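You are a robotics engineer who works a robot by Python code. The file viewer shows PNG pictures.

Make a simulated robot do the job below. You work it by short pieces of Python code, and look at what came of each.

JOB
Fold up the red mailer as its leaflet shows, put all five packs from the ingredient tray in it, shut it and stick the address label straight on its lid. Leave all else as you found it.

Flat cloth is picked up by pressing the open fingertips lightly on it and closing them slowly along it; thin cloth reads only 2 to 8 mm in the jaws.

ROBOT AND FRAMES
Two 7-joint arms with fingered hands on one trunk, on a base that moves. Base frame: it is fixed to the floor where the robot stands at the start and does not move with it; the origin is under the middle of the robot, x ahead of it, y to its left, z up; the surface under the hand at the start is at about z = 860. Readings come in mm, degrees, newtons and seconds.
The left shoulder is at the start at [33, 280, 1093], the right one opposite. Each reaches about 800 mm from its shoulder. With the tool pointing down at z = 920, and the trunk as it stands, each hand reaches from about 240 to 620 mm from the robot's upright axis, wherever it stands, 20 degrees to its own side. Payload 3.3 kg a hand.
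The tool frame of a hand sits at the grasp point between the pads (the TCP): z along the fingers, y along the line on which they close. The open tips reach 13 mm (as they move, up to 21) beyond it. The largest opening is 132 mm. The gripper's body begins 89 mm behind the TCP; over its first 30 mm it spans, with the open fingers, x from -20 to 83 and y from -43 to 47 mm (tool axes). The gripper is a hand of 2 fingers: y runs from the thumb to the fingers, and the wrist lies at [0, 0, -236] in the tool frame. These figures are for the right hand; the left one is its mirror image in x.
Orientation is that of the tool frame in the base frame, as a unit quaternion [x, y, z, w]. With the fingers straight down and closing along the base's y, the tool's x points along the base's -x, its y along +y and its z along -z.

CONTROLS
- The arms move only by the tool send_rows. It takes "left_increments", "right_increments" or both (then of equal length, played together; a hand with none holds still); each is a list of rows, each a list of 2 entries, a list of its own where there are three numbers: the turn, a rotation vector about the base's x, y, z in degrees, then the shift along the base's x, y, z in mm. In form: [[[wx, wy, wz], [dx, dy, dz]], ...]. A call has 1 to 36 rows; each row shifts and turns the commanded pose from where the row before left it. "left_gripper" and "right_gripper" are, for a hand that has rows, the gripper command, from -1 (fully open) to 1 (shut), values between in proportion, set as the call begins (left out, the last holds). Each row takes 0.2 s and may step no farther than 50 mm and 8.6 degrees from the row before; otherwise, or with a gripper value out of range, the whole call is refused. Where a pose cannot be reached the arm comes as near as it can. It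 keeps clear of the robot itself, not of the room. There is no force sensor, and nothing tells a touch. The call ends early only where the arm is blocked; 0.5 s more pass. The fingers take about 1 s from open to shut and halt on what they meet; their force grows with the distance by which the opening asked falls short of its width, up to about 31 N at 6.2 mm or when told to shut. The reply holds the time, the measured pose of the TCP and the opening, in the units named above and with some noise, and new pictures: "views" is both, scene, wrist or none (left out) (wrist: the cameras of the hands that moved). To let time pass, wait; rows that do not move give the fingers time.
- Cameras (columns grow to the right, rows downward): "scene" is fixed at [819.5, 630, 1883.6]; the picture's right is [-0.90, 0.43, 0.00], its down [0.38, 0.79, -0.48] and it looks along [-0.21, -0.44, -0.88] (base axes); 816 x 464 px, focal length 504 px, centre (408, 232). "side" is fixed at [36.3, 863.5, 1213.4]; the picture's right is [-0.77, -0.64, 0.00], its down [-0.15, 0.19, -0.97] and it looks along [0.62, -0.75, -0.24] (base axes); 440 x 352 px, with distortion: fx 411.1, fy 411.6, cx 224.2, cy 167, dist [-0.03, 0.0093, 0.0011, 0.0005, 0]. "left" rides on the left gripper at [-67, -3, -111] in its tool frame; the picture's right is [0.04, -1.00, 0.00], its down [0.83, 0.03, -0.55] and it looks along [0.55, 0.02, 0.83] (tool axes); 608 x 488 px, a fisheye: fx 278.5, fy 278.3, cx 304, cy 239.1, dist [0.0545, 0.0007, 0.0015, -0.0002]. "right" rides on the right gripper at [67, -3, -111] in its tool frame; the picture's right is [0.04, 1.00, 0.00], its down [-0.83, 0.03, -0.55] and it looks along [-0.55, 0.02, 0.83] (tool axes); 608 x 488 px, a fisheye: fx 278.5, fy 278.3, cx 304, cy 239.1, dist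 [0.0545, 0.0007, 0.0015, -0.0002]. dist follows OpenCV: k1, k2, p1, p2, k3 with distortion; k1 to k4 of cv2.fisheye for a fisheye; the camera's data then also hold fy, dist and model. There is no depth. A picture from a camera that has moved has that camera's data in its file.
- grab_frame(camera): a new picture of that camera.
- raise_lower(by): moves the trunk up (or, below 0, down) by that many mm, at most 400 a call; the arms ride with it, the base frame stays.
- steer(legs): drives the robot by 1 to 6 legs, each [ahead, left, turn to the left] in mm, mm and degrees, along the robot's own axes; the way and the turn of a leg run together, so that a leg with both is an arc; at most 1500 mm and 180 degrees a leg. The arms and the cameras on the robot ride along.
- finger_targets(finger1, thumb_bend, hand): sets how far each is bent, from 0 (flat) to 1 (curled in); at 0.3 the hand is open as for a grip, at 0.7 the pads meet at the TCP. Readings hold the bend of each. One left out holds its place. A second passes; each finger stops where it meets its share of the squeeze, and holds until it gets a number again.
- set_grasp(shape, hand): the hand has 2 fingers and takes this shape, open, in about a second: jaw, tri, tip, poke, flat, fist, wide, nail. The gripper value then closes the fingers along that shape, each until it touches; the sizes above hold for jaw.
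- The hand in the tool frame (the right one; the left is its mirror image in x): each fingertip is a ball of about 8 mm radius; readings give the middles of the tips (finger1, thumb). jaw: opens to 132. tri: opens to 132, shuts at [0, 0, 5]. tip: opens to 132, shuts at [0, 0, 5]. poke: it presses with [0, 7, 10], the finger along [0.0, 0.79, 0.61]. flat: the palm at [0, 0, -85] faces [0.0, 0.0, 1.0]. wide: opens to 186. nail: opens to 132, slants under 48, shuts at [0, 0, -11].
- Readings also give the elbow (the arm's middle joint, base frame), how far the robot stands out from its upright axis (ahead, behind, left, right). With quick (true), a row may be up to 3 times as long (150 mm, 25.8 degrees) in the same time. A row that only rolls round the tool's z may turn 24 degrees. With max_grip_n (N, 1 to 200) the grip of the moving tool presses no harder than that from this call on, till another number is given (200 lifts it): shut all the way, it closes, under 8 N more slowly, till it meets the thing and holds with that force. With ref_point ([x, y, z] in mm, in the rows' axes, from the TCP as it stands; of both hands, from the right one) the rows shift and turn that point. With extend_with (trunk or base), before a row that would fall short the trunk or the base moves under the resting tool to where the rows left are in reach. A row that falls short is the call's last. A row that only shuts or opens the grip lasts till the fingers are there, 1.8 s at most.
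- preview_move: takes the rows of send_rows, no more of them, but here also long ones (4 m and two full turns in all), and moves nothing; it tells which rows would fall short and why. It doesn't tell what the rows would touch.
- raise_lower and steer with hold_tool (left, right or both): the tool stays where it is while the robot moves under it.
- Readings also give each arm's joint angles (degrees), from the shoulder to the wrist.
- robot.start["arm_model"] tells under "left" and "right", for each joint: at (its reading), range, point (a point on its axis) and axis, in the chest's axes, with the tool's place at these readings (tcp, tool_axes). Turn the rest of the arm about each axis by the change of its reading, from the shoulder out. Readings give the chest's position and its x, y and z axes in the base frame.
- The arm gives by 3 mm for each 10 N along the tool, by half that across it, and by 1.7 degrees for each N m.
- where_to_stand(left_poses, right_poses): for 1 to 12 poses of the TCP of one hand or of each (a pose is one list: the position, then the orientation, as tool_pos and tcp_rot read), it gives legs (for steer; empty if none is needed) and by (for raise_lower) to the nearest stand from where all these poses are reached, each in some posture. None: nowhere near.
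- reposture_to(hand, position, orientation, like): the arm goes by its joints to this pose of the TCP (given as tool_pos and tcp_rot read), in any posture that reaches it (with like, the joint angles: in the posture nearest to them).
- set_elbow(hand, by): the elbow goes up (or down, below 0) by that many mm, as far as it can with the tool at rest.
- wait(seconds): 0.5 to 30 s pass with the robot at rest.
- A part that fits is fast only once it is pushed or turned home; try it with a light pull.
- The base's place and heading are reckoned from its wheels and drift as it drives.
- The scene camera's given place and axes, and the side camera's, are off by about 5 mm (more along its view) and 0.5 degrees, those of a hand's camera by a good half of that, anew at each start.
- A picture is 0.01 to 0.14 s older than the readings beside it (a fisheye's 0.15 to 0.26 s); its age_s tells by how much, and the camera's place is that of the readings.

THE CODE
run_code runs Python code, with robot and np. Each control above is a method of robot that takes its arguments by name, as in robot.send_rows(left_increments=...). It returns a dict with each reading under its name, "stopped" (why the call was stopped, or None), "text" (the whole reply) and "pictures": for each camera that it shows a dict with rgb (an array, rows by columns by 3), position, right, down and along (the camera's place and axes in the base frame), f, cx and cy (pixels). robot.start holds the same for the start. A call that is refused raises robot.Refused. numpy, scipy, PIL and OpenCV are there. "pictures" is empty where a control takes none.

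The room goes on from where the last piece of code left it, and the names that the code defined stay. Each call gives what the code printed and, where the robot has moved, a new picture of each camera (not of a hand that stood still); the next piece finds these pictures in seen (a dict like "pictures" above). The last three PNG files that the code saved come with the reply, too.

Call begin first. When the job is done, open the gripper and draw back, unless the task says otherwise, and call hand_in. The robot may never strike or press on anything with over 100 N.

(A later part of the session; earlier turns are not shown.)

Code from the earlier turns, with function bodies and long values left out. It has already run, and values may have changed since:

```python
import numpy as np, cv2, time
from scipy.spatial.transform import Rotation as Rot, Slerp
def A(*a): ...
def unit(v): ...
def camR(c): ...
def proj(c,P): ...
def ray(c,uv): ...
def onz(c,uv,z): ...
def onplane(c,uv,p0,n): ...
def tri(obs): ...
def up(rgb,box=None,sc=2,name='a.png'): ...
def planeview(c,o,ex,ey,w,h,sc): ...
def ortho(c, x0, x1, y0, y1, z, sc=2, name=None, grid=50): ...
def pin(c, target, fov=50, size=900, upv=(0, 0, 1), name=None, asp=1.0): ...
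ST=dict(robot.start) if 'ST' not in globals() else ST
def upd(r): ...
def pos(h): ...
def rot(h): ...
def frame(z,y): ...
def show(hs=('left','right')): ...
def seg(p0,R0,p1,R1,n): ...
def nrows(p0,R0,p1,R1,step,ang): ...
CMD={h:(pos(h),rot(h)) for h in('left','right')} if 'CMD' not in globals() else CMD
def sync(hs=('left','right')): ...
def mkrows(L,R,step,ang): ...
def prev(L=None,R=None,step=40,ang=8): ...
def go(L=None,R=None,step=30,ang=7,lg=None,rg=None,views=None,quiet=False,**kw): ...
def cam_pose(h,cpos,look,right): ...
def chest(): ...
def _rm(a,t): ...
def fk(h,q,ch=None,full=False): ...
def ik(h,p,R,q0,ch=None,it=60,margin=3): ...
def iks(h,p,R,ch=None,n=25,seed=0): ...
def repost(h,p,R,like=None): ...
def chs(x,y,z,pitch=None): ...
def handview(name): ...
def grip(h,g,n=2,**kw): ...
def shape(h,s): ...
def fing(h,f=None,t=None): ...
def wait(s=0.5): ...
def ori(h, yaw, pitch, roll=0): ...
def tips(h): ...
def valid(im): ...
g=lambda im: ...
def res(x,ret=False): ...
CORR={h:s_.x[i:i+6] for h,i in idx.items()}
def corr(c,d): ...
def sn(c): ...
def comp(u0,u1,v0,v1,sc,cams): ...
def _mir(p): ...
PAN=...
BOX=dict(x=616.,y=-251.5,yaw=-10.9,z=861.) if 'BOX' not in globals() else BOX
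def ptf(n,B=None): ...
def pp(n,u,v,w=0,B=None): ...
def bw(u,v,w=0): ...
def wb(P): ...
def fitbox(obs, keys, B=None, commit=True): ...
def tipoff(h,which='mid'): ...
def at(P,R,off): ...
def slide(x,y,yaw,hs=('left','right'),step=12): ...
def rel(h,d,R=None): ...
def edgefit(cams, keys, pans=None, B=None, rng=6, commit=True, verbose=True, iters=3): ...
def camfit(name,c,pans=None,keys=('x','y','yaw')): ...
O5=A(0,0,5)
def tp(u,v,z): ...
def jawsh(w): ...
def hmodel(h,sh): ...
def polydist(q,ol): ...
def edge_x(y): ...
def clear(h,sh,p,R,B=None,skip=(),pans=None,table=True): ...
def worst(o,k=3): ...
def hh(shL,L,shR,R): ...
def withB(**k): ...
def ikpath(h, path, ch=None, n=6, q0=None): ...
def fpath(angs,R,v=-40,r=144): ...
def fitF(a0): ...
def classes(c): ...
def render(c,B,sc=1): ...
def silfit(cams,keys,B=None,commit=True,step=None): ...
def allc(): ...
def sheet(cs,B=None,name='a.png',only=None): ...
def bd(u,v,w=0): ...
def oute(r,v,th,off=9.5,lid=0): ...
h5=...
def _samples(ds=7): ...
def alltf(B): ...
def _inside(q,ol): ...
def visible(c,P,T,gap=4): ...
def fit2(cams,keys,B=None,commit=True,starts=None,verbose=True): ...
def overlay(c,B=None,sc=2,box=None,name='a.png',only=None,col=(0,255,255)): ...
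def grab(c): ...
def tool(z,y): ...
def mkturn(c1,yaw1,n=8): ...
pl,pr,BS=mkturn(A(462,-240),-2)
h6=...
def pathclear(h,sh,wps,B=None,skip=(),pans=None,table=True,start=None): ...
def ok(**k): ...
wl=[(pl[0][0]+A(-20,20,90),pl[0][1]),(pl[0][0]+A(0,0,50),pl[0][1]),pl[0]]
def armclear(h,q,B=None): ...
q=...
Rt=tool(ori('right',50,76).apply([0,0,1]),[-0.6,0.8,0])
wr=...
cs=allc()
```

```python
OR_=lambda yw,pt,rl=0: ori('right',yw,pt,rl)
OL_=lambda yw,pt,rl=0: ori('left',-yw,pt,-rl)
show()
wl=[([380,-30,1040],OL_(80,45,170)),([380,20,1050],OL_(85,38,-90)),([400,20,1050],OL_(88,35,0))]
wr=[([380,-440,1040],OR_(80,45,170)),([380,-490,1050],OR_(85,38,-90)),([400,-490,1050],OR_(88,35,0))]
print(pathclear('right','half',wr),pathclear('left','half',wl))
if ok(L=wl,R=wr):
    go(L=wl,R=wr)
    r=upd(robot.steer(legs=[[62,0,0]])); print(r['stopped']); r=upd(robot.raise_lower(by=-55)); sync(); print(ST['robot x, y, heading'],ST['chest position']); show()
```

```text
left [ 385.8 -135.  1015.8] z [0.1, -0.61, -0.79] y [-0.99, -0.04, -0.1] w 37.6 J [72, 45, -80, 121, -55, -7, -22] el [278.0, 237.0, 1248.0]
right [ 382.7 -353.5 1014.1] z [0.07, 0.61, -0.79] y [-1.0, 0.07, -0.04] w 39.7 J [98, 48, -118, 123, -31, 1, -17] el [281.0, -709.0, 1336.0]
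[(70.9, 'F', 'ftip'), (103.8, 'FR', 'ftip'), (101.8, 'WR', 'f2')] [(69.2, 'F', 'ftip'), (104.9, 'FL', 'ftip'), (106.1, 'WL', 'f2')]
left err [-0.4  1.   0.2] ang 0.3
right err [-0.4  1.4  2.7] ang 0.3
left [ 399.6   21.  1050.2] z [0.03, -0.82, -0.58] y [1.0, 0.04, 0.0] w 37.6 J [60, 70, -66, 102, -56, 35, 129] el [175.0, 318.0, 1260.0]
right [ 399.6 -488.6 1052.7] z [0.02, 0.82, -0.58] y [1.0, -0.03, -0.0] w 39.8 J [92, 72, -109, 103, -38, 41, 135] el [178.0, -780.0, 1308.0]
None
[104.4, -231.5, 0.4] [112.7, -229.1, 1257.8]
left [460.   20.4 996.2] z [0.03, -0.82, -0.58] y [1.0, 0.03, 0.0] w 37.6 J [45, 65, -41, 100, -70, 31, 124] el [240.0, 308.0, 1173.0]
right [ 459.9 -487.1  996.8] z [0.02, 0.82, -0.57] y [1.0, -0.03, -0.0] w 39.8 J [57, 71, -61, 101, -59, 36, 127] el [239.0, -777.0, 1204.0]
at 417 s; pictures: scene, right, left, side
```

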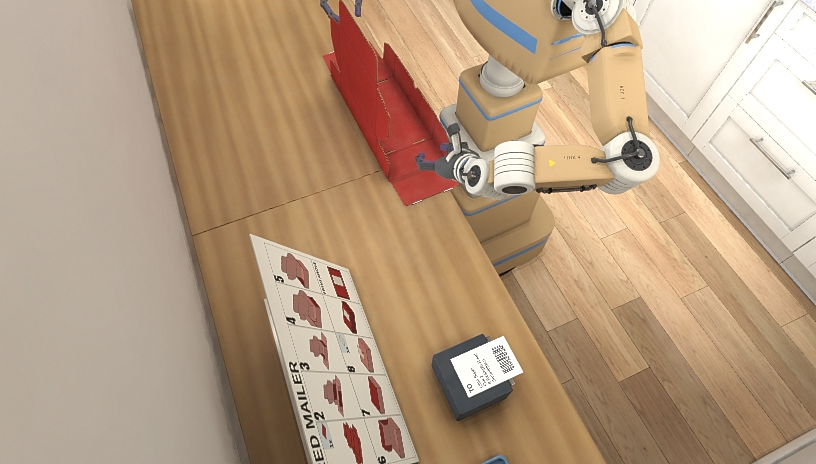

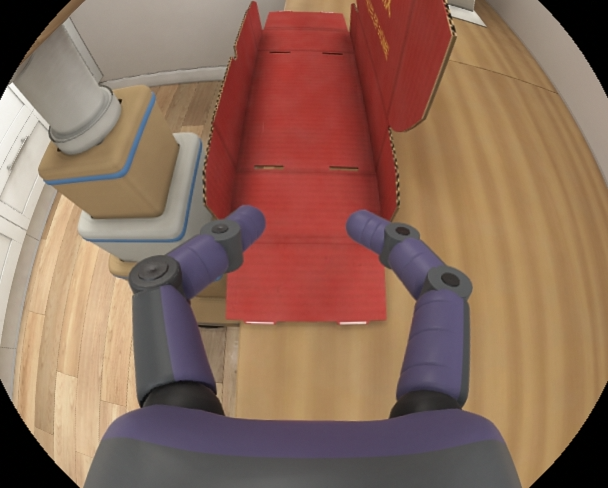

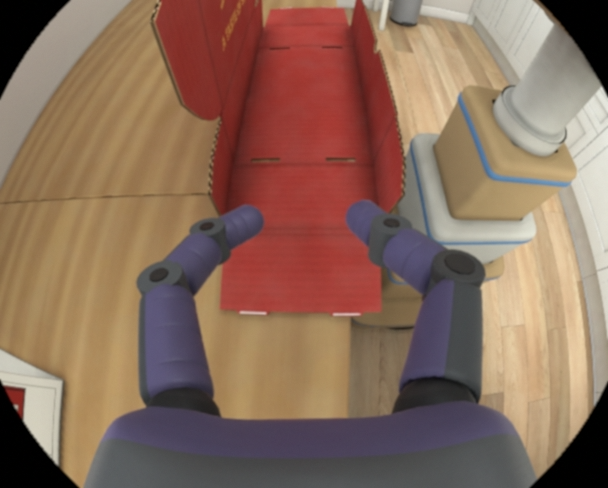

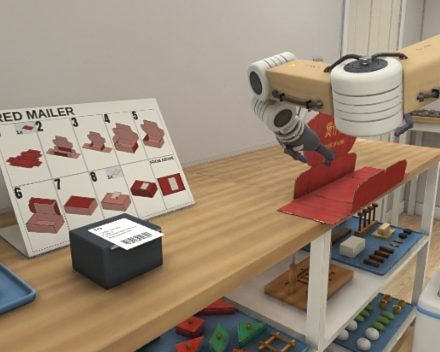

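```python
h5+=r'''
def camfit(name,c,keys=('x','y','yaw')):
    B=fit2([c],list(keys),commit=False)
    Q=Rot.from_euler('z',BOX['yaw']-B['yaw'],degrees=True); p=Q.apply(c['position']-A(B['x'],B['y'],0))+A(BOX['x'],BOX['y'],0); R2=camR(c)@Q.as_matrix().T
    c0=robot.start['pictures'][name]; R0=camR(c0)
    CORR[name]=np.r_[R0@(p-c0['position']),np.degrees(Rot.from_matrix(R2@R0.T).as_rotvec())]; print(name,CORR[name])
'''
open('h5.py','w').write(h5); exec(h5)
h6+=r'''
def pushang(h,sh,p,R,key,a0,a1,B=None,pans=None):
    # angle of hinge key at which the panel is just clear of the hand, coming from a1 (clear side)
    for a in np.arange(a1,a0,-1. if a1>a0 else 1.):
        b=dict(B or BOX); b[key]=a; o=clear(h,sh,p,R,b,pans=pans or [key],table=False)
        if min(v[0] for v in o.values())<0: return a,min(o.values())[1]
    return None
'''
open('h6.py','w').write(h6); exec(h6)
grip('left',1,max_grip_n=10); grip('right',1,max_grip_n=10); wait()
cs=allc(); fit2(cs[2:],['x','y','yaw','B','lid','F']); camfit('scene',cs[0])
def earpath(n,R,angs,r=58,hz=42):
    sv=1 if n[1]=='L' else -1; su=1 if n[0]=='B' else -1; out=[]
    for i,a in enumerate(angs):
        b=withB(F=90,B=90); b[n]=a; Ri=R[i] if isinstance(R,list) else R
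        out.append(at(pp(n,su*(80+hz),sv*(120.5+r),-12,b),Ri,O5))
    return out
angs=[-20,0,20,40,60,80,95,110,120,128]
RF=[OR_(y,35) for y in(65,65,70,75,80,85,88,90,90,90)]; RB=[OR_(y,30) for y in(95,95,95,92,90,88,86,86,86,86)]
pF=earpath('FR',RF,angs); pB=earpath('BR',RB,angs)
for a,p,q in zip(angs,pF,pB): print(a,pushang('right','shut',*p,'FR',a-30,a+45,withB(F=90)),worst(clear('right','shut',*p,skip=[('FR','')]),1),pushang('right','shut',*q,'BR',a-30,a+45,withB(B=90)),worst(clear('right','shut',*q,withB(FR=95),skip=[('BR','')]),1))
HL=at(tp(5,30,868.5),OL_(85,50),O5)
print(worst(clear('left','shut',*HL),4),hh('shut',HL,'shut',pF[-1]))
print(ok(L=[(HL[0]+A(0,0,60),HL[1]),HL],R=[(pF[0][0]+A(0,-40,60),pF[0][1])]+pF), ok(R=[(pB[0][0]+A(0,-50,20),pB[0][1])]+pB))
```

```text
{'x': 467.2, 'y': -235.3, 'yaw': -0.5, 'B': 96.8, 'lid': -1.4, 'F': 85.7} score [1.42]
{'x': 469.0, 'y': -237.0, 'yaw': -0.3} score [1.16]
scene [  2.  -11.2   2.3   0.1  -0.1   0.1]
-20 (np.float64(-1.0), 'f2') [(39.0, 'OR', 'f2')] (np.float64(2.0), 't2') [(35.2, 'table', 'ftip')]
0 (np.float64(13.0), 'f2') [(33.9, 'OR', 'ftip')] (np.float64(11.0), 't2') [(33.7, 'OR', 'ttip')]
20 (np.float64(27.0), 'f2') [(33.5, 'OR', 'ftip')] (np.float64(25.0), 't2') [(33.5, 'OR', 'ftip')]
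40 (np.float64(41.0), 'f3') [(33.5, 'OR', 'ftip')] (np.float64(41.0), 'ttip') [(33.5, 'OR', 'ftip')]
60 (np.float64(58.0), 'ftip') [(33.5, 'OR', 'ftip')] (np.float64(59.0), 'ttip') [(33.5, 'OR', 'ftip')]
80 (np.float64(77.0), 'ftip') [(33.5, 'OR', 'ftip')] (np.float64(77.0), 'ttip') [(29.3, 'B', 'f2')]
95 (np.float64(91.0), 'ttip') [(33.5, 'OR', 'ftip')] (np.float64(91.0), 'ttip') [(16.9, 'FR', 't3')]
110 (np.float64(108.0), 'ttip') [(25.7, 'F', 't1')] (np.float64(107.0), 'ftip') [(5.3, 'FR', 't2')]
120 (np.float64(119.0), 'ttip') [(17.1, 'F', 't1')] (np.float64(122.0), 'f2') [(1.7, 'FR', 't2')]
128 (np.float64(128.0), 'ttip') [(10.4, 'F', 't1')] (np.float64(136.0), 'f2') [(-1.6, 'FR', 't2')]
[(-0.9, 'base', 'ftip'), (0.9, 'table', 'ftip'), (20.8, 'WL', 'wrist'), (22.2, 'lid', 'palm')] (114.3, 'ttip', 'ftip')
True True
at 421 s; pictures: scene, right, left, side
```

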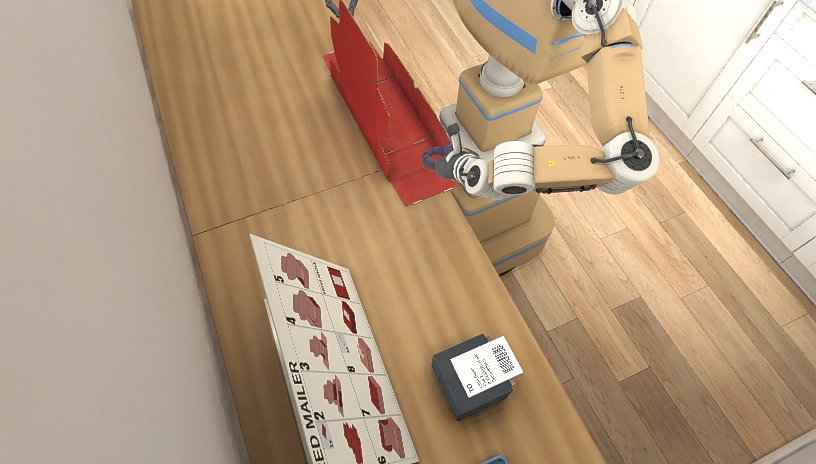

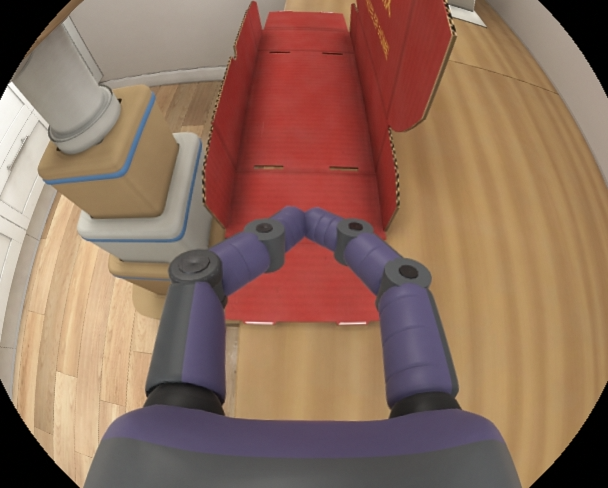

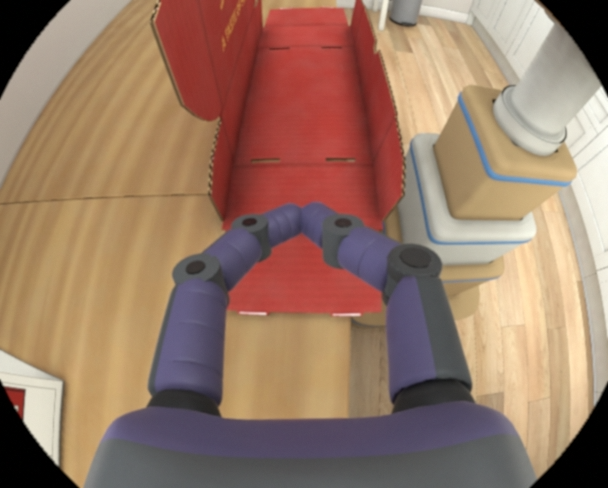

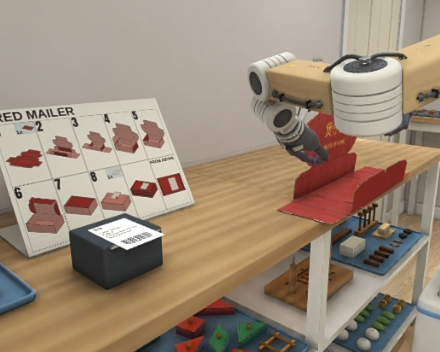

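```python
angs=[-40,-20,0,20,40,60,80,95,110,120,130]
RF=[OR_(y,35) for y in(60,62,65,70,75,80,85,88,90,90,90)]
pF=earpath('FR',RF,angs)
ap=[(pF[0][0]+A(0,-60,110),pF[0][1]),(pF[0][0]+A(0,-20,20),pF[0][1]),pF[0]]
print(pathclear('right','shut',ap),pathclear('left','shut',[(HL[0]+A(0,20,90),HL[1]),(HL[0]+A(0,0,15),HL[1])]))
if ok(R=ap+pF):
    go(L=[(HL[0]+A(0,20,90),HL[1]),(HL[0]+A(0,0,15),HL[1])],R=ap[:2],step=25,quiet=True)
    go(L=HL,R=ap[2],step=8,quiet=True)
    go(R=pF[1:],step=7,quiet=True); wait()
    cs=allc(); B=fit2(cs,['x','y','yaw','F','FR'],B=withB(FR=128,F=90),commit=False)
    go(R=[pF[-2],pF[-3],(pF[-3][0]+A(0,-70,20),pF[-3][1])],step=10,quiet=True); wait()
    cs=allc(); fit2(cs,['x','y','yaw','F','FR','B'],B={**B,'FR':95},starts=[{'FR':88},{'FR':100}]); sheet(cs[2:])
```

```text
[(82.2, 'FR', 'ttip'), (15.5, 'FR', 'f2'), (13.5, 'FR', 'f2')] [(13.4, 'lid', 'f1'), (14.1, 'base', 'ftip')]
right hand would fall short: row 4 (row 4: joint 4 at its end (1 is at the shoulder); short by 27.0 mm and 6.0 degrees; another posture of the arm reaches the last pose; with extend_with the robot looks for a place from which the rows are in reach)
at 421 s; pictures: scene, side
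```

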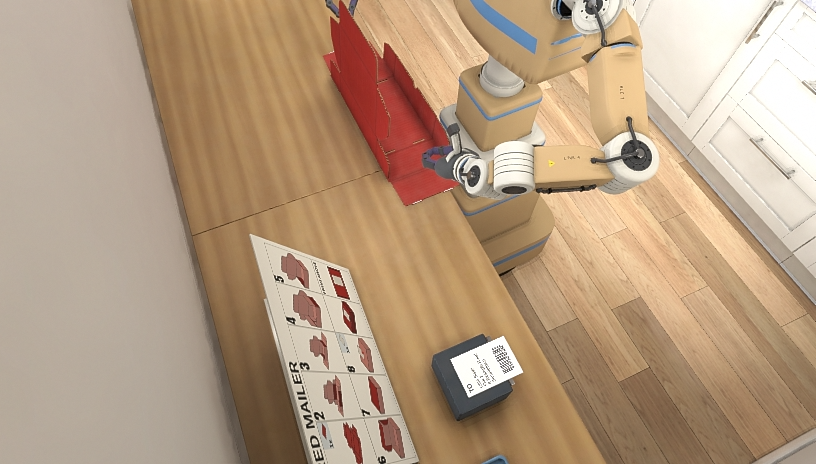

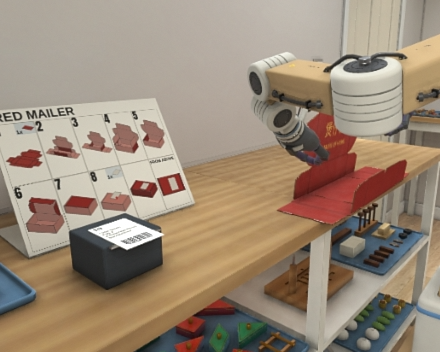

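```python
def frontear(h):
    s=1 if h=='left' else -1; O=OL_ if h=='left' else OR_; n='FL' if h=='left' else 'FR'
    angs=[-10,10,25,40,60,80,95,110,120,130]
    RF=[O(y,p) for y,p in zip((78,78,78,80,82,85,88,90,90,90),(22,22,24,26,28,30,32,33,34,35))]
    pF=earpath(n,RF,angs)
    ap=[at(bw(-50,s*255,100),O(85,28),O5),at(bw(-112,s*245,55),RF[0],O5),at(bw(-114,s*200,44),RF[0],O5)]
    return ap,pF
ap,pF=frontear('right'); print(pathclear('right','shut',ap))
def doear(h,n,ap,pF,HL):
    o='left' if h=='right' else 'right'; K={'left':'L','right':'R'}
    if not ok(**{K[h]:ap+pF}): return
    if HL is not None:
        go(**{K[o]:[(HL[0]+A(0,0,90),HL[1]),(HL[0]+A(0,0,15),HL[1])]},step=25,quiet=True); go(**{K[o]:HL},step=8,quiet=True)
    go(**{K[h]:ap},step=20,quiet=True)
    go(**{K[h]:pF},step=7,quiet=True); wait()
    cs=allc(); B=fit2(cs,['x','y','yaw',n[0],n],B=withB(**{n:128,n[0]:90}),commit=False)
    s=1 if h=='left' else -1
    go(**{K[h]:[pF[-2],pF[-3],(pF[-3][0]+A(0,s*80,25),pF[-3][1])]},step=10,quiet=True); wait()
    cs=allc(); fit2(cs,['x','y','yaw','F','B','lid',n],B=B,starts=[{n:85},{n:100}]); sheet(cs[2:]); return cs
cs=doear('right','FR',ap,pF,HL)
```

```text
[(68.2, 'FR', 'ttip'), (44.8, 'FR', 'ftip'), (10.2, 'FR', 'f2')]
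left err [-0.3 -1.6  5.3] ang 0.6
{'x': 469.0, 'y': -236.6, 'yaw': 0.1, 'F': 89.3, 'FR': 134.0} score [1.34]
{'x': 468.3, 'y': -236.9, 'yaw': 0.0, 'F': 88.3, 'B': 95.3, 'lid': 0.5, 'FR': 91.5} score [1.35, 1.35]
at 439 s; pictures: scene, right, left, side, a.png
```

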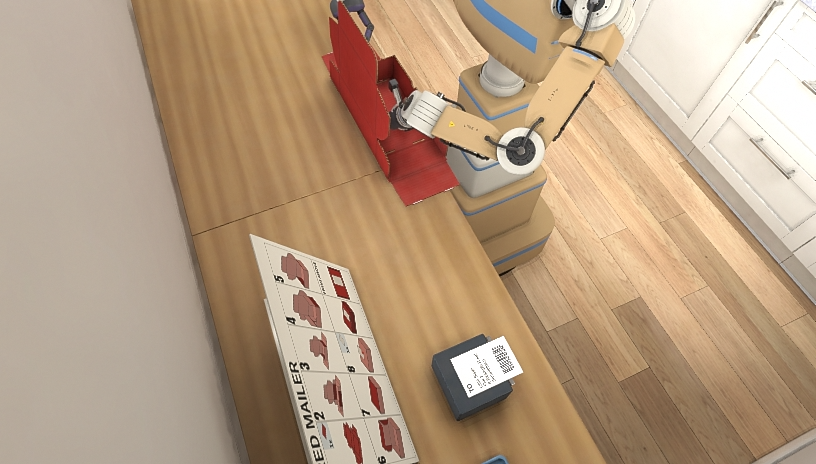

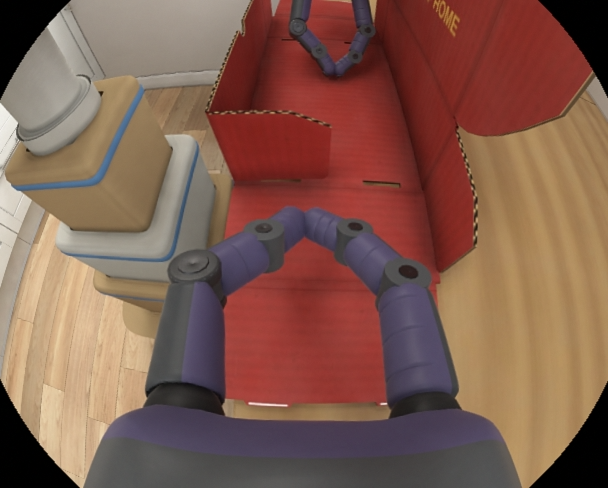

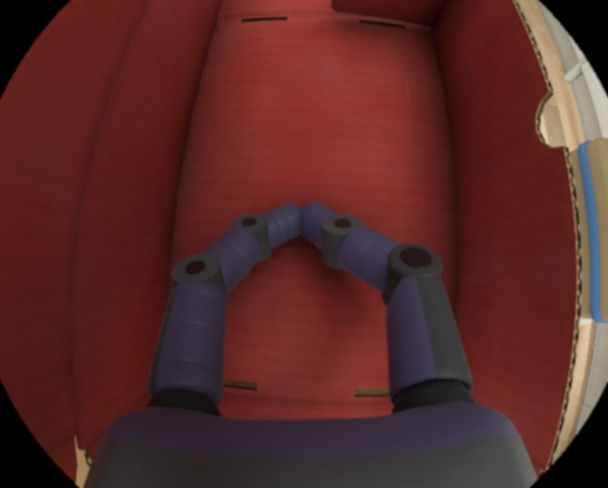

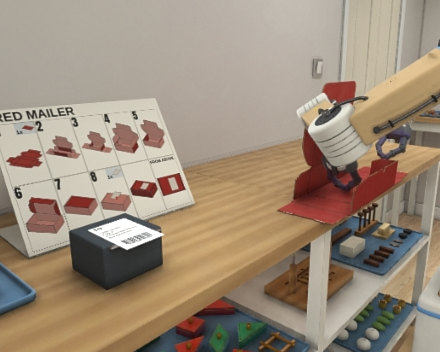

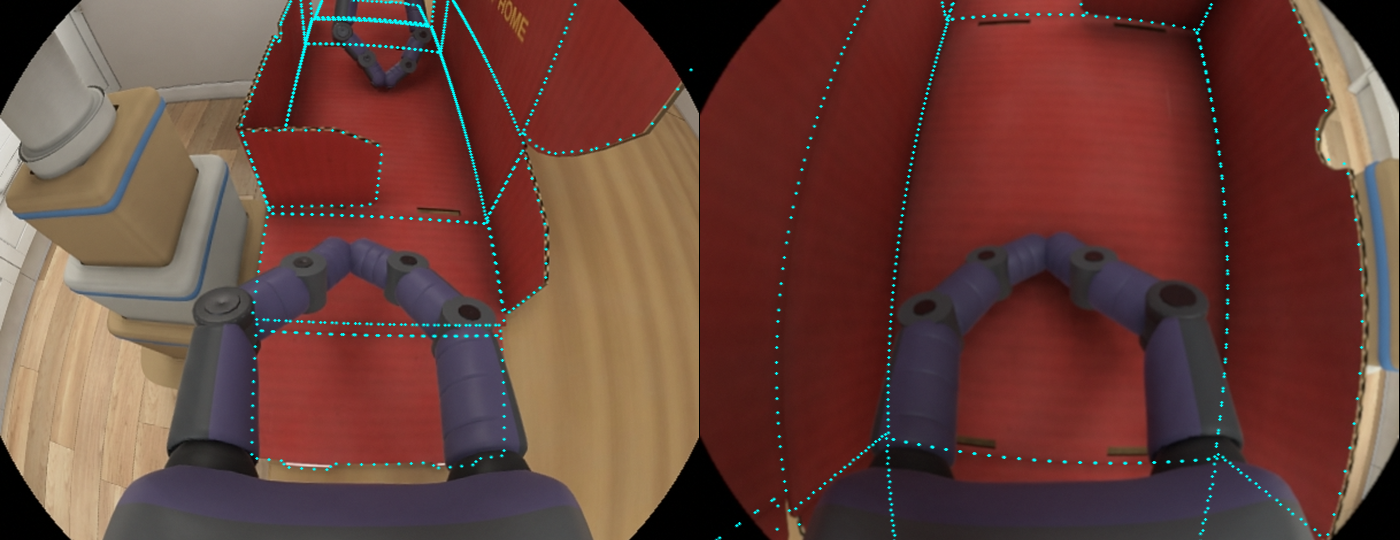

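```python
def backear(h):
    s=1 if h=='left' else -1; O=OL_ if h=='left' else OR_; n='BL' if h=='left' else 'BR'
    angs=[-10,10,25,40,60,80,95,110,120,130]
    RB=[O(y,p) for y,p in zip((92,92,92,92,90,90,90,92,94,96),(24,24,24,26,28,30,32,34,36,38))]
    pB=earpath(n,RB,angs)
    ap=[at(bw(10,s*250,65),O(90,28),O5),at(bw(108,s*250,50),RB[0],O5),at(bw(112,s*200,44),RB[0],O5)]
    return ap,pB
ap,pB=backear('right'); print(pathclear('right','shut',ap),pushang('right','shut',*pB[-1],'BR',100,170,withB(B=90)),worst(clear('right','shut',*pB[-1],skip=[('BR','')])))
cs=doear('right','BR',ap,pB,None)
```

```text
[(56.0, 'BR', 'f2'), (43.2, 'table', 'ftip'), (17.2, 'BR', 't2')] (np.float64(170.0), 'f1') [(-7.7, 'B', 'f1'), (-6.4, 'WR', 'palm'), (-2.2, 'FR', 't2')]
{'x': 465.6, 'y': -236.7, 'yaw': -1.6, 'B': 81.0, 'BR': 96.8} score [1.28]
{'x': 465.7, 'y': -236.6, 'yaw': -1.7, 'F': 87.8, 'B': 79.7, 'lid': 5.4, 'BR': 91.8} score [1.34, 1.35]
at 454 s; pictures: scene, right, side, a.png
```

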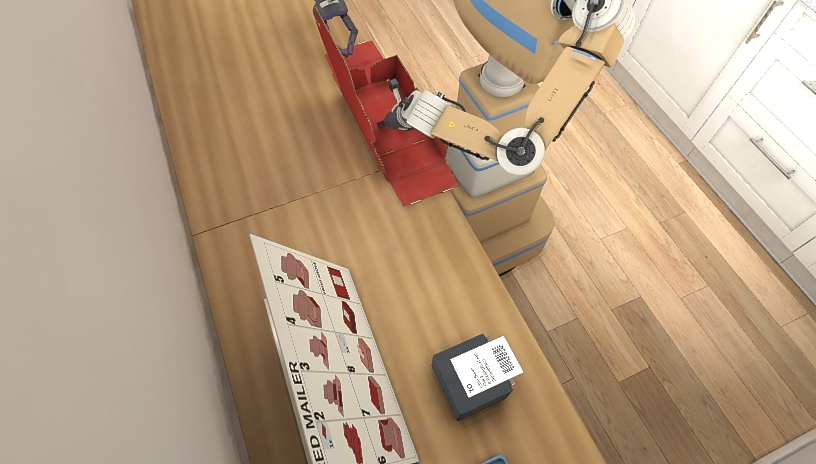

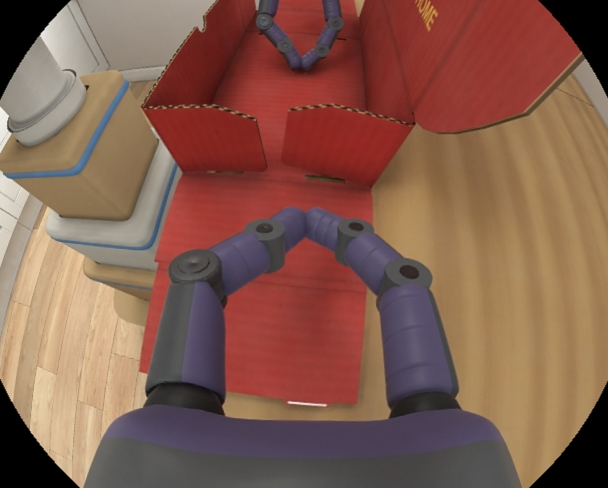

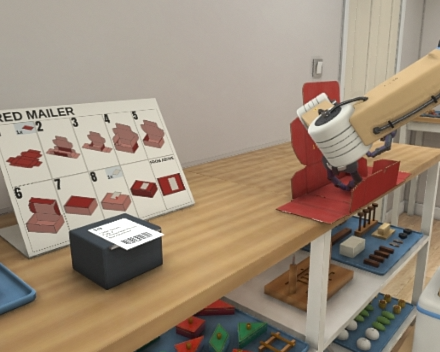

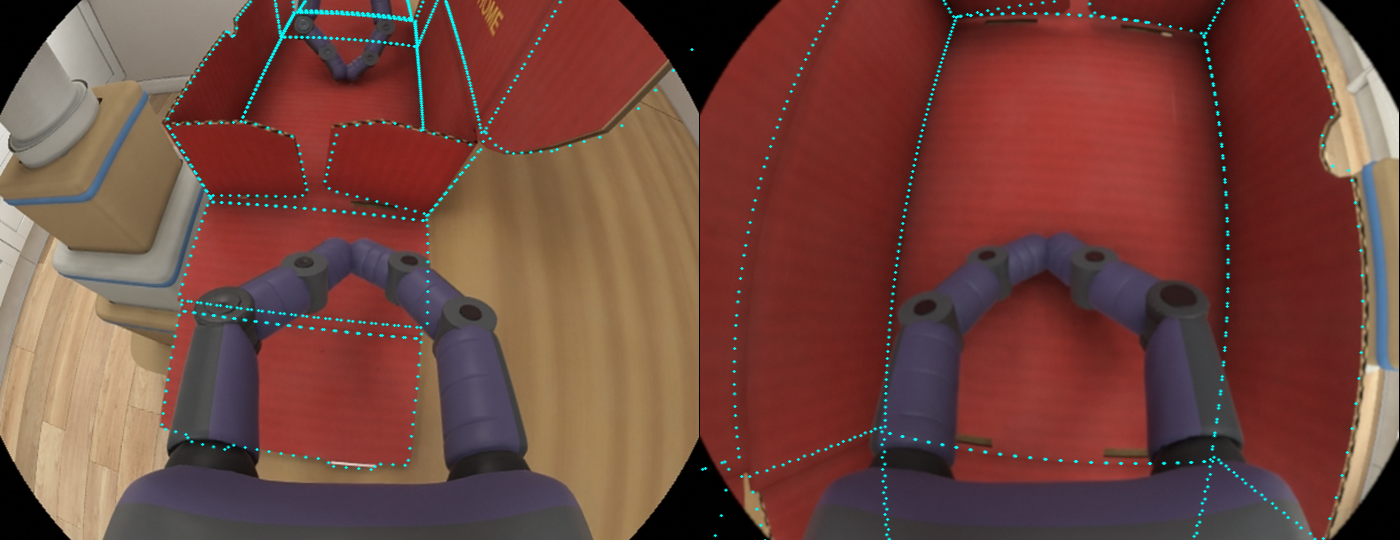

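```python
HR=at(tp(5,-20,868.5),OR_(86,55),O5)
wl=[rel('left',[0,20,60]),at(bw(-10,200,130),OL_(85,35),O5)]
wr=[at(bw(0,-190,150),OR_(88,45),O5),(HR[0]+A(0,-20,130),HR[1]),(HR[0]+A(0,0,15),HR[1])]
print(pathclear('left','shut',wl),pathclear('right','shut',wr))
ap,pF=frontear('left')
if ok(L=wl,R=wr):
    go(L=wl,quiet=True); go(R=wr,step=25,quiet=True); go(R=HR,step=8,quiet=True)
    print(pathclear('left','shut',ap))
    cs=doear('left','FL',ap,pF,None)
```

```text
[(9.1, 'base', 'ftip'), (42.3, 'F', 't1')] [(50.8, 'WR', 'f1'), (46.9, 'lid', 'f1'), (14.1, 'base', 'ftip')]
right err [ 0.8 -0.6  4.7] ang 0.3
[(66.1, 'FL', 'ttip'), (45.6, 'FL', 'ftip'), (11.9, 'FL', 'f2')]
{'x': 466.3, 'y': -234.6, 'yaw': -1.5, 'F': 90.6, 'FL': 131.9} score [1.34]
{'x': 465.4, 'y': -236.8, 'yaw': -1.5, 'F': 89.4, 'B': 76.7, 'lid': 9.4, 'FL': 381.8} score [1.27, 1.37]
at 475 s; pictures: scene, right, left, side, a.png
```

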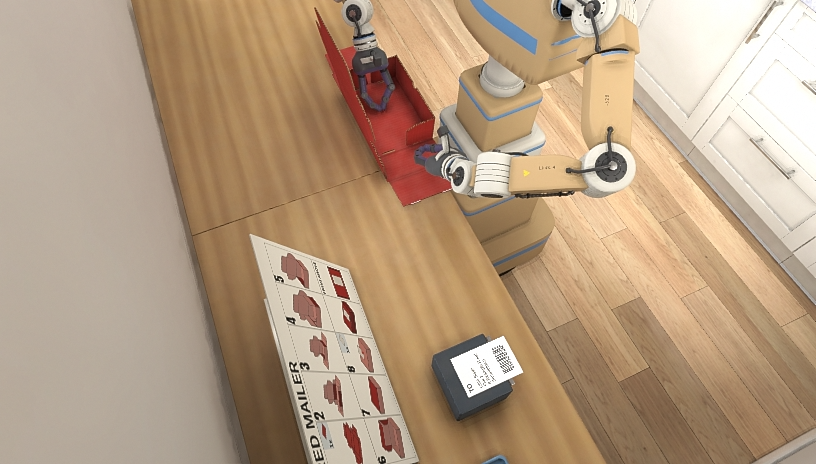

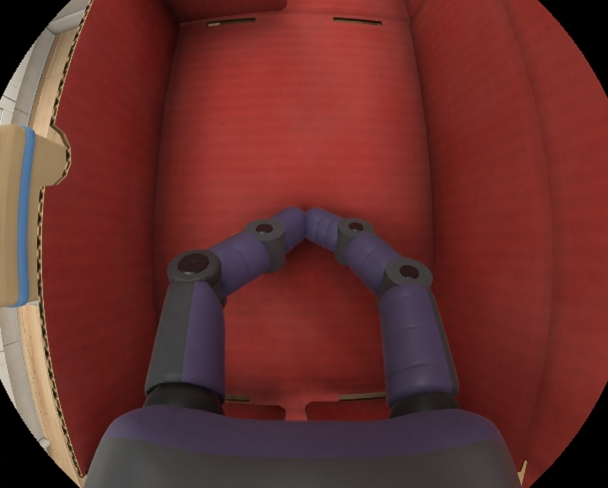

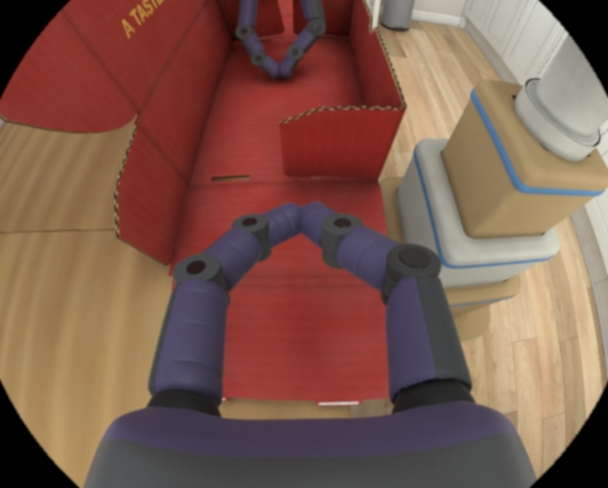

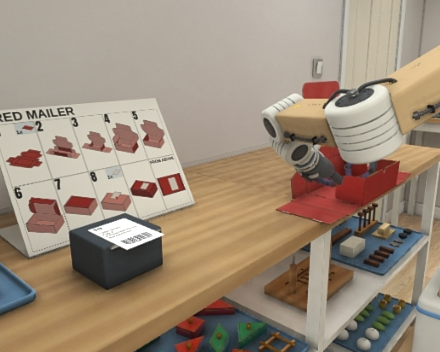

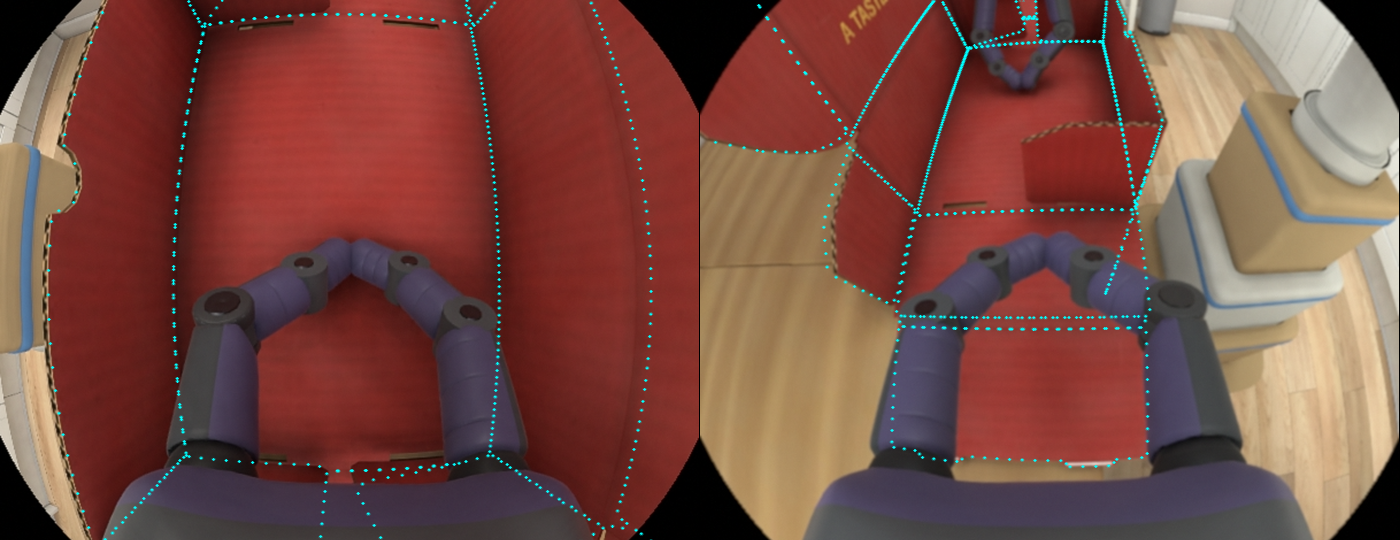

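```python
h5=h5.replace("s=least_squares(f,x0,loss='cauchy',f_scale=fs,diff_step=None","s=least_squares(f,x0,bounds=(x0-12,x0+12),loss='cauchy',f_scale=fs,diff_step=None"); open('h5.py','w').write(h5); exec(h5)
BOX.update(FL=90,B=80,lid=5); fit2(cs,['FL','B','lid','BR','FR'])
angs=[-10,10,25,40,60,80,95,110,118,125]
RB=[OL_(y,p) for y,p in zip((92,92,92,92,90,88,85,82,81,80),(24,24,24,26,28,30,30,30,30,30))]
pB=earpath('BL',RB,angs,r=60)
ap=[at(bw(10,250,65),OL_(90,28),O5),at(bw(116,250,50),RB[0],O5),at(bw(120,200,44),RB[0],O5)]
print(pathclear('left','shut',ap),pushang('left','shut',*pB[-1],'BL',100,170,withB(B=90)),worst(clear('left','shut',*pB[-1],withB(B=90),skip=[('BL','')])))
```

```text
{'FL': 92.1, 'B': 76.6, 'lid': 9.5, 'BR': 83.4, 'FR': 89.8} score [1.3]
[(56.4, 'IL', 'ftip'), (43.2, 'table', 'ftip'), (11.1, 'BL', 't2')] (np.float64(124.0), 'f2') [(-9.7, 'FL', 't2'), (19.8, 'B', 'f2'), (22.9, 'WL', 'f1')]
at 475 s; pictures: none, as the robot has not moved
```

```python
angs[-1]=129; pB=earpath('BL',RB,angs,r=60); print(pushang('left','shut',*pB[-1],'BL',100,170,withB(B=90)))
cs=doear('left','BL',ap,pB,None)
```

```text
(np.float64(131.0), 'f2')
{'x': 465.7, 'y': -235.1, 'yaw': -1.6, 'B': 84.3, 'BL': 125.0} score [1.43]
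{'x': 465.7, 'y': -236.2, 'yaw': -1.6, 'F': 89.2, 'B': 88.9, 'lid': 2.5, 'BL': 91.8} score [1.38, 1.37]
at 490 s; pictures: scene, left, side, a.png
```

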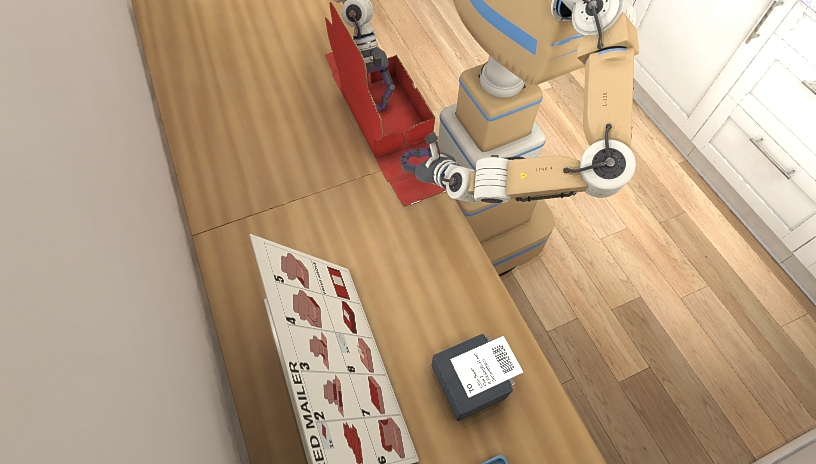

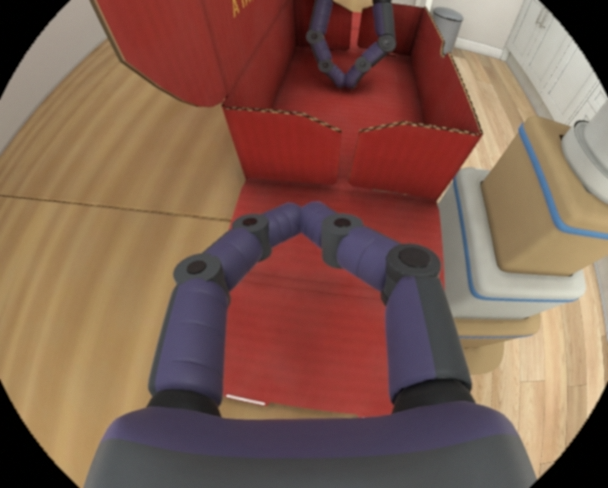

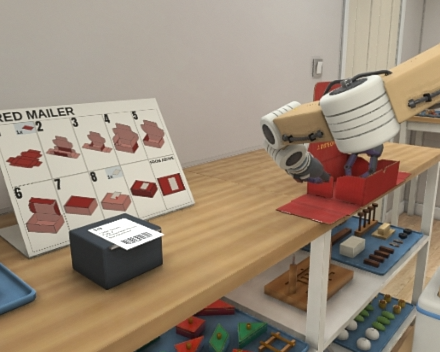

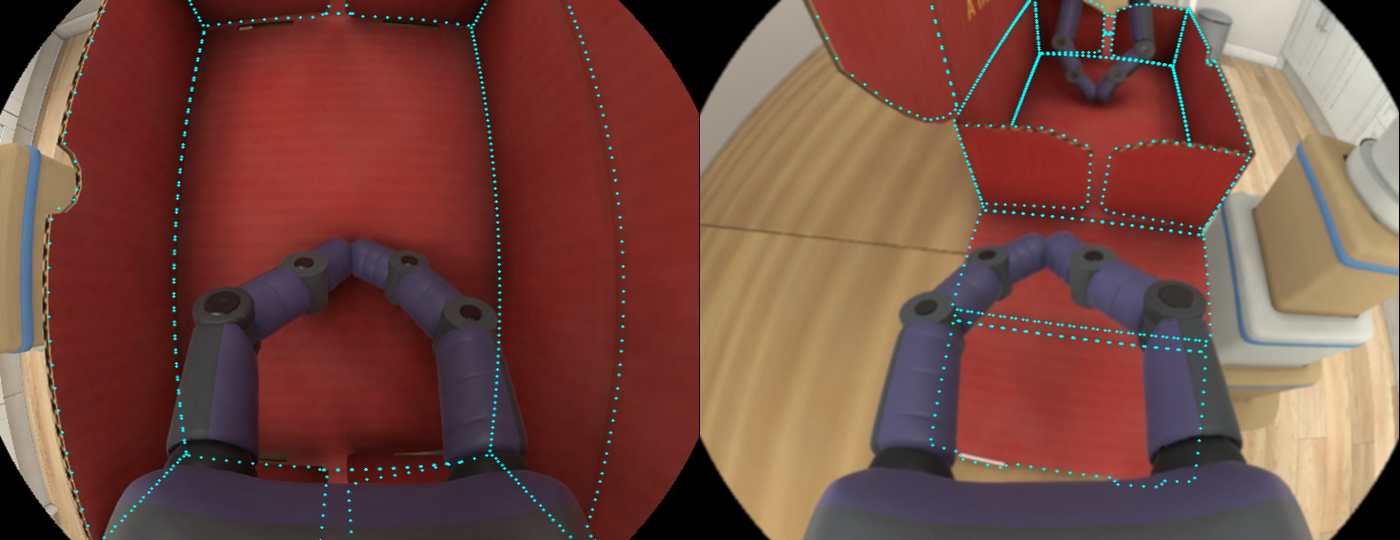

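```python
Rl=OL_(55,25)
wl=[at(bw(10,215,150),Rl,O5),at(bw(45,125,185),Rl,O5)]; push=at(bw(90,125,185),Rl,O5)
print(pathclear('left','shut',wl),hh('shut',wl[-1],'shut',CMD['right']),hh('shut',push,'shut',CMD['right']))
if ok(L=wl+[push]):
    go(L=wl,step=25,quiet=True); go(L=push,step=6,quiet=True); go(L=wl[::-1],step=15,quiet=True); wait()
    cs=allc(); fit2(cs,['B','lid','WL'],B=withB(B=86,lid=-1))
def wallpath(h):
    s=1 if h=='left' else -1; O=OL_ if h=='left' else OR_; n='OL' if h=='left' else 'OR'
    KF=[(0,-105,62,45,5,15),(0,-66,62,45,5,15),(15,-66,62,45,5,11),(28,-55,62,50,5,11),(42,-35,62,60,8,11),(58,-15,62,72,12,11),(74,-5,62,82,18,11),(88,0,62,88,24,11)]
    out=[]
    for a,u,r_,yw,pt,off in KF:
        b=withB(**{n:a}); out.append(at(pp(n,u,s*(124.5+r_),-off,b),O(yw,pt),O5))
        print(a,worst(clear(h,'shut',*out[-1],b),4))
    return out
wp=wallpath('left')
ap=[(wp[0][0]+A(-15,40,90),OL_(65,15)),(wp[0][0]+A(-15,10,0),wp[0][1])]
print(pathclear('left','shut',ap),ok(L=ap+wp))
```

```text
[(59.4, 'WL', 'f2'), (8.8, 'WL', 'f2')] (138.1, 'ttip', 'cam') (151.3, 't2', 'cam')
{'B': 82.2, 'lid': 2.6, 'WL': -1.5} score [1.22]
0 [(12.8, 'IL', 'f2'), (12.8, 'OL', 'f2'), (13.1, 'SL', 'f2'), (37.6, 'table', 'f2')]
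0 [(-1.4, 'table', 'f2'), (-0.1, 'IL', 'f1'), (3.3, 'SL', 'f2'), (5.2, 'OL', 't2')]
15 [(0.8, 'OL', 't3'), (1.2, 'table', 'f2'), (5.5, 'IL', 'f2'), (5.5, 'SL', 'f3')]
28 [(-1.0, 'OL', 't2'), (5.5, 'SL', 't2'), (10.7, 'IL', 'f3'), (10.9, 'table', 'f2')]
42 [(-0.0, 'OL', 'ttip'), (4.6, 'SL', 't2'), (8.8, 'IL', 't2'), (25.5, 'table', 'f2')]
58 [(0.5, 'OL', 'ttip'), (7.5, 'SL', 't2'), (11.0, 'IL', 't2'), (37.6, 'FL', 'ttip')]
74 [(1.5, 'OL', 'ttip'), (9.4, 'SL', 'ttip'), (14.6, 'IL', 't2'), (24.7, 'FL', 'ttip')]
88 [(2.2, 'OL', 'ttip'), (9.6, 'SL', 'ttip'), (11.1, 'FL', 'ttip'), (12.5, 'BL', 'ftip')]
[(71.6, 'IL', 'f2'), (23.4, 'IL', 'f2')] True
at 501 s; pictures: scene, left, side
```

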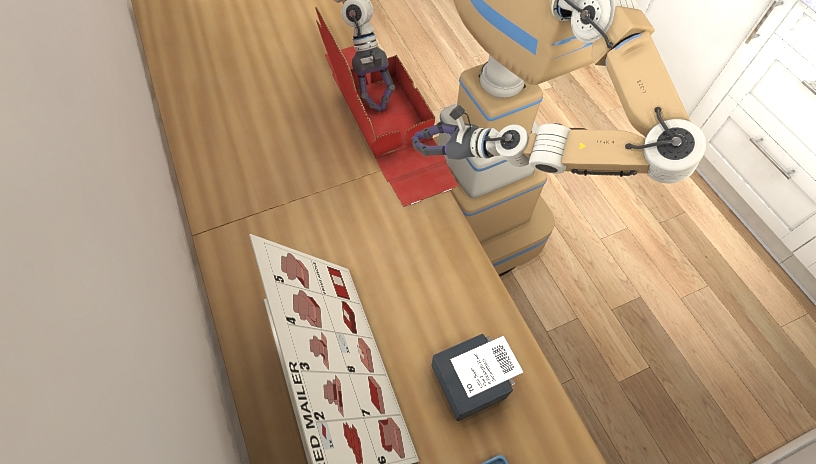

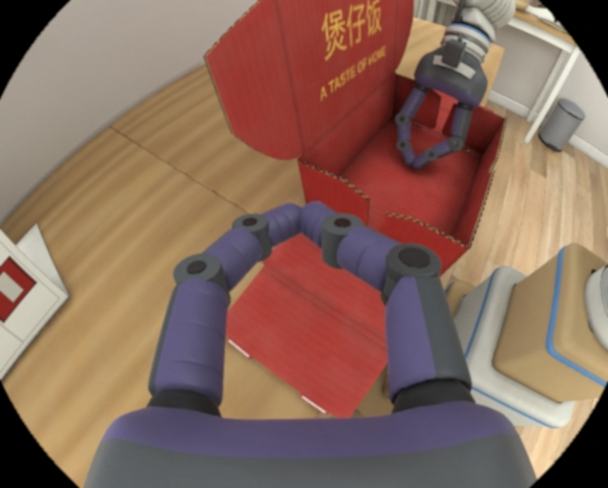

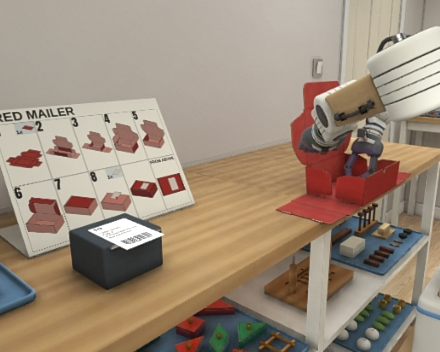

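```python
def wallpath(h,u0=-71):
    s=1 if h=='left' else -1; O=OL_ if h=='left' else OR_; n='OL' if h=='left' else 'OR'
    KF=[(0,-105,62,42,5,15),(0,u0,62,42,5,15),(17,u0,62,42,5,11),(30,-55,62,50,5,11),(42,-35,62,60,8,11),(58,-15,62,72,12,11),(74,-5,62,82,18,11),(88,0,62,88,24,11)]
    out=[]
    for a,u,r_,yw,pt,off in KF:
        b=withB(**{n:a}); out.append(at(pp(n,u,s*(124.5+r_),-off,b),O(yw,pt),O5))
        print(clear(h,'shut',*out[-1],b)['table'],end='')
    return out
wp=wallpath('left'); ap=[(wp[0][0]+A(-15,40,90),OL_(65,15)),(wp[0][0]+A(-15,10,0),wp[0][1])]
if ok(L=ap+wp):
    go(L=ap,step=20,quiet=True); go(L=wp[:6],step=7,quiet=True); wait()
    cs=allc(); B=fit2(cs,['x','y','yaw','OL','IL'],B=withB(OL=58),commit=False); sheet(cs,B)
```

```text
(39.0, 'f2')(5.0, 'f2')(7.7, 'f2')(13.0, 'f2')(25.5, 'f2')(39.7, 'f2')(49.7, 'ftip')(54.8, 'ftip'){'x': 466.4, 'y': -236.1, 'yaw': -1.9, 'OL': 56.8, 'IL': 1.0} score [1.45]
at 511 s; pictures: scene, left, side, a.png
```

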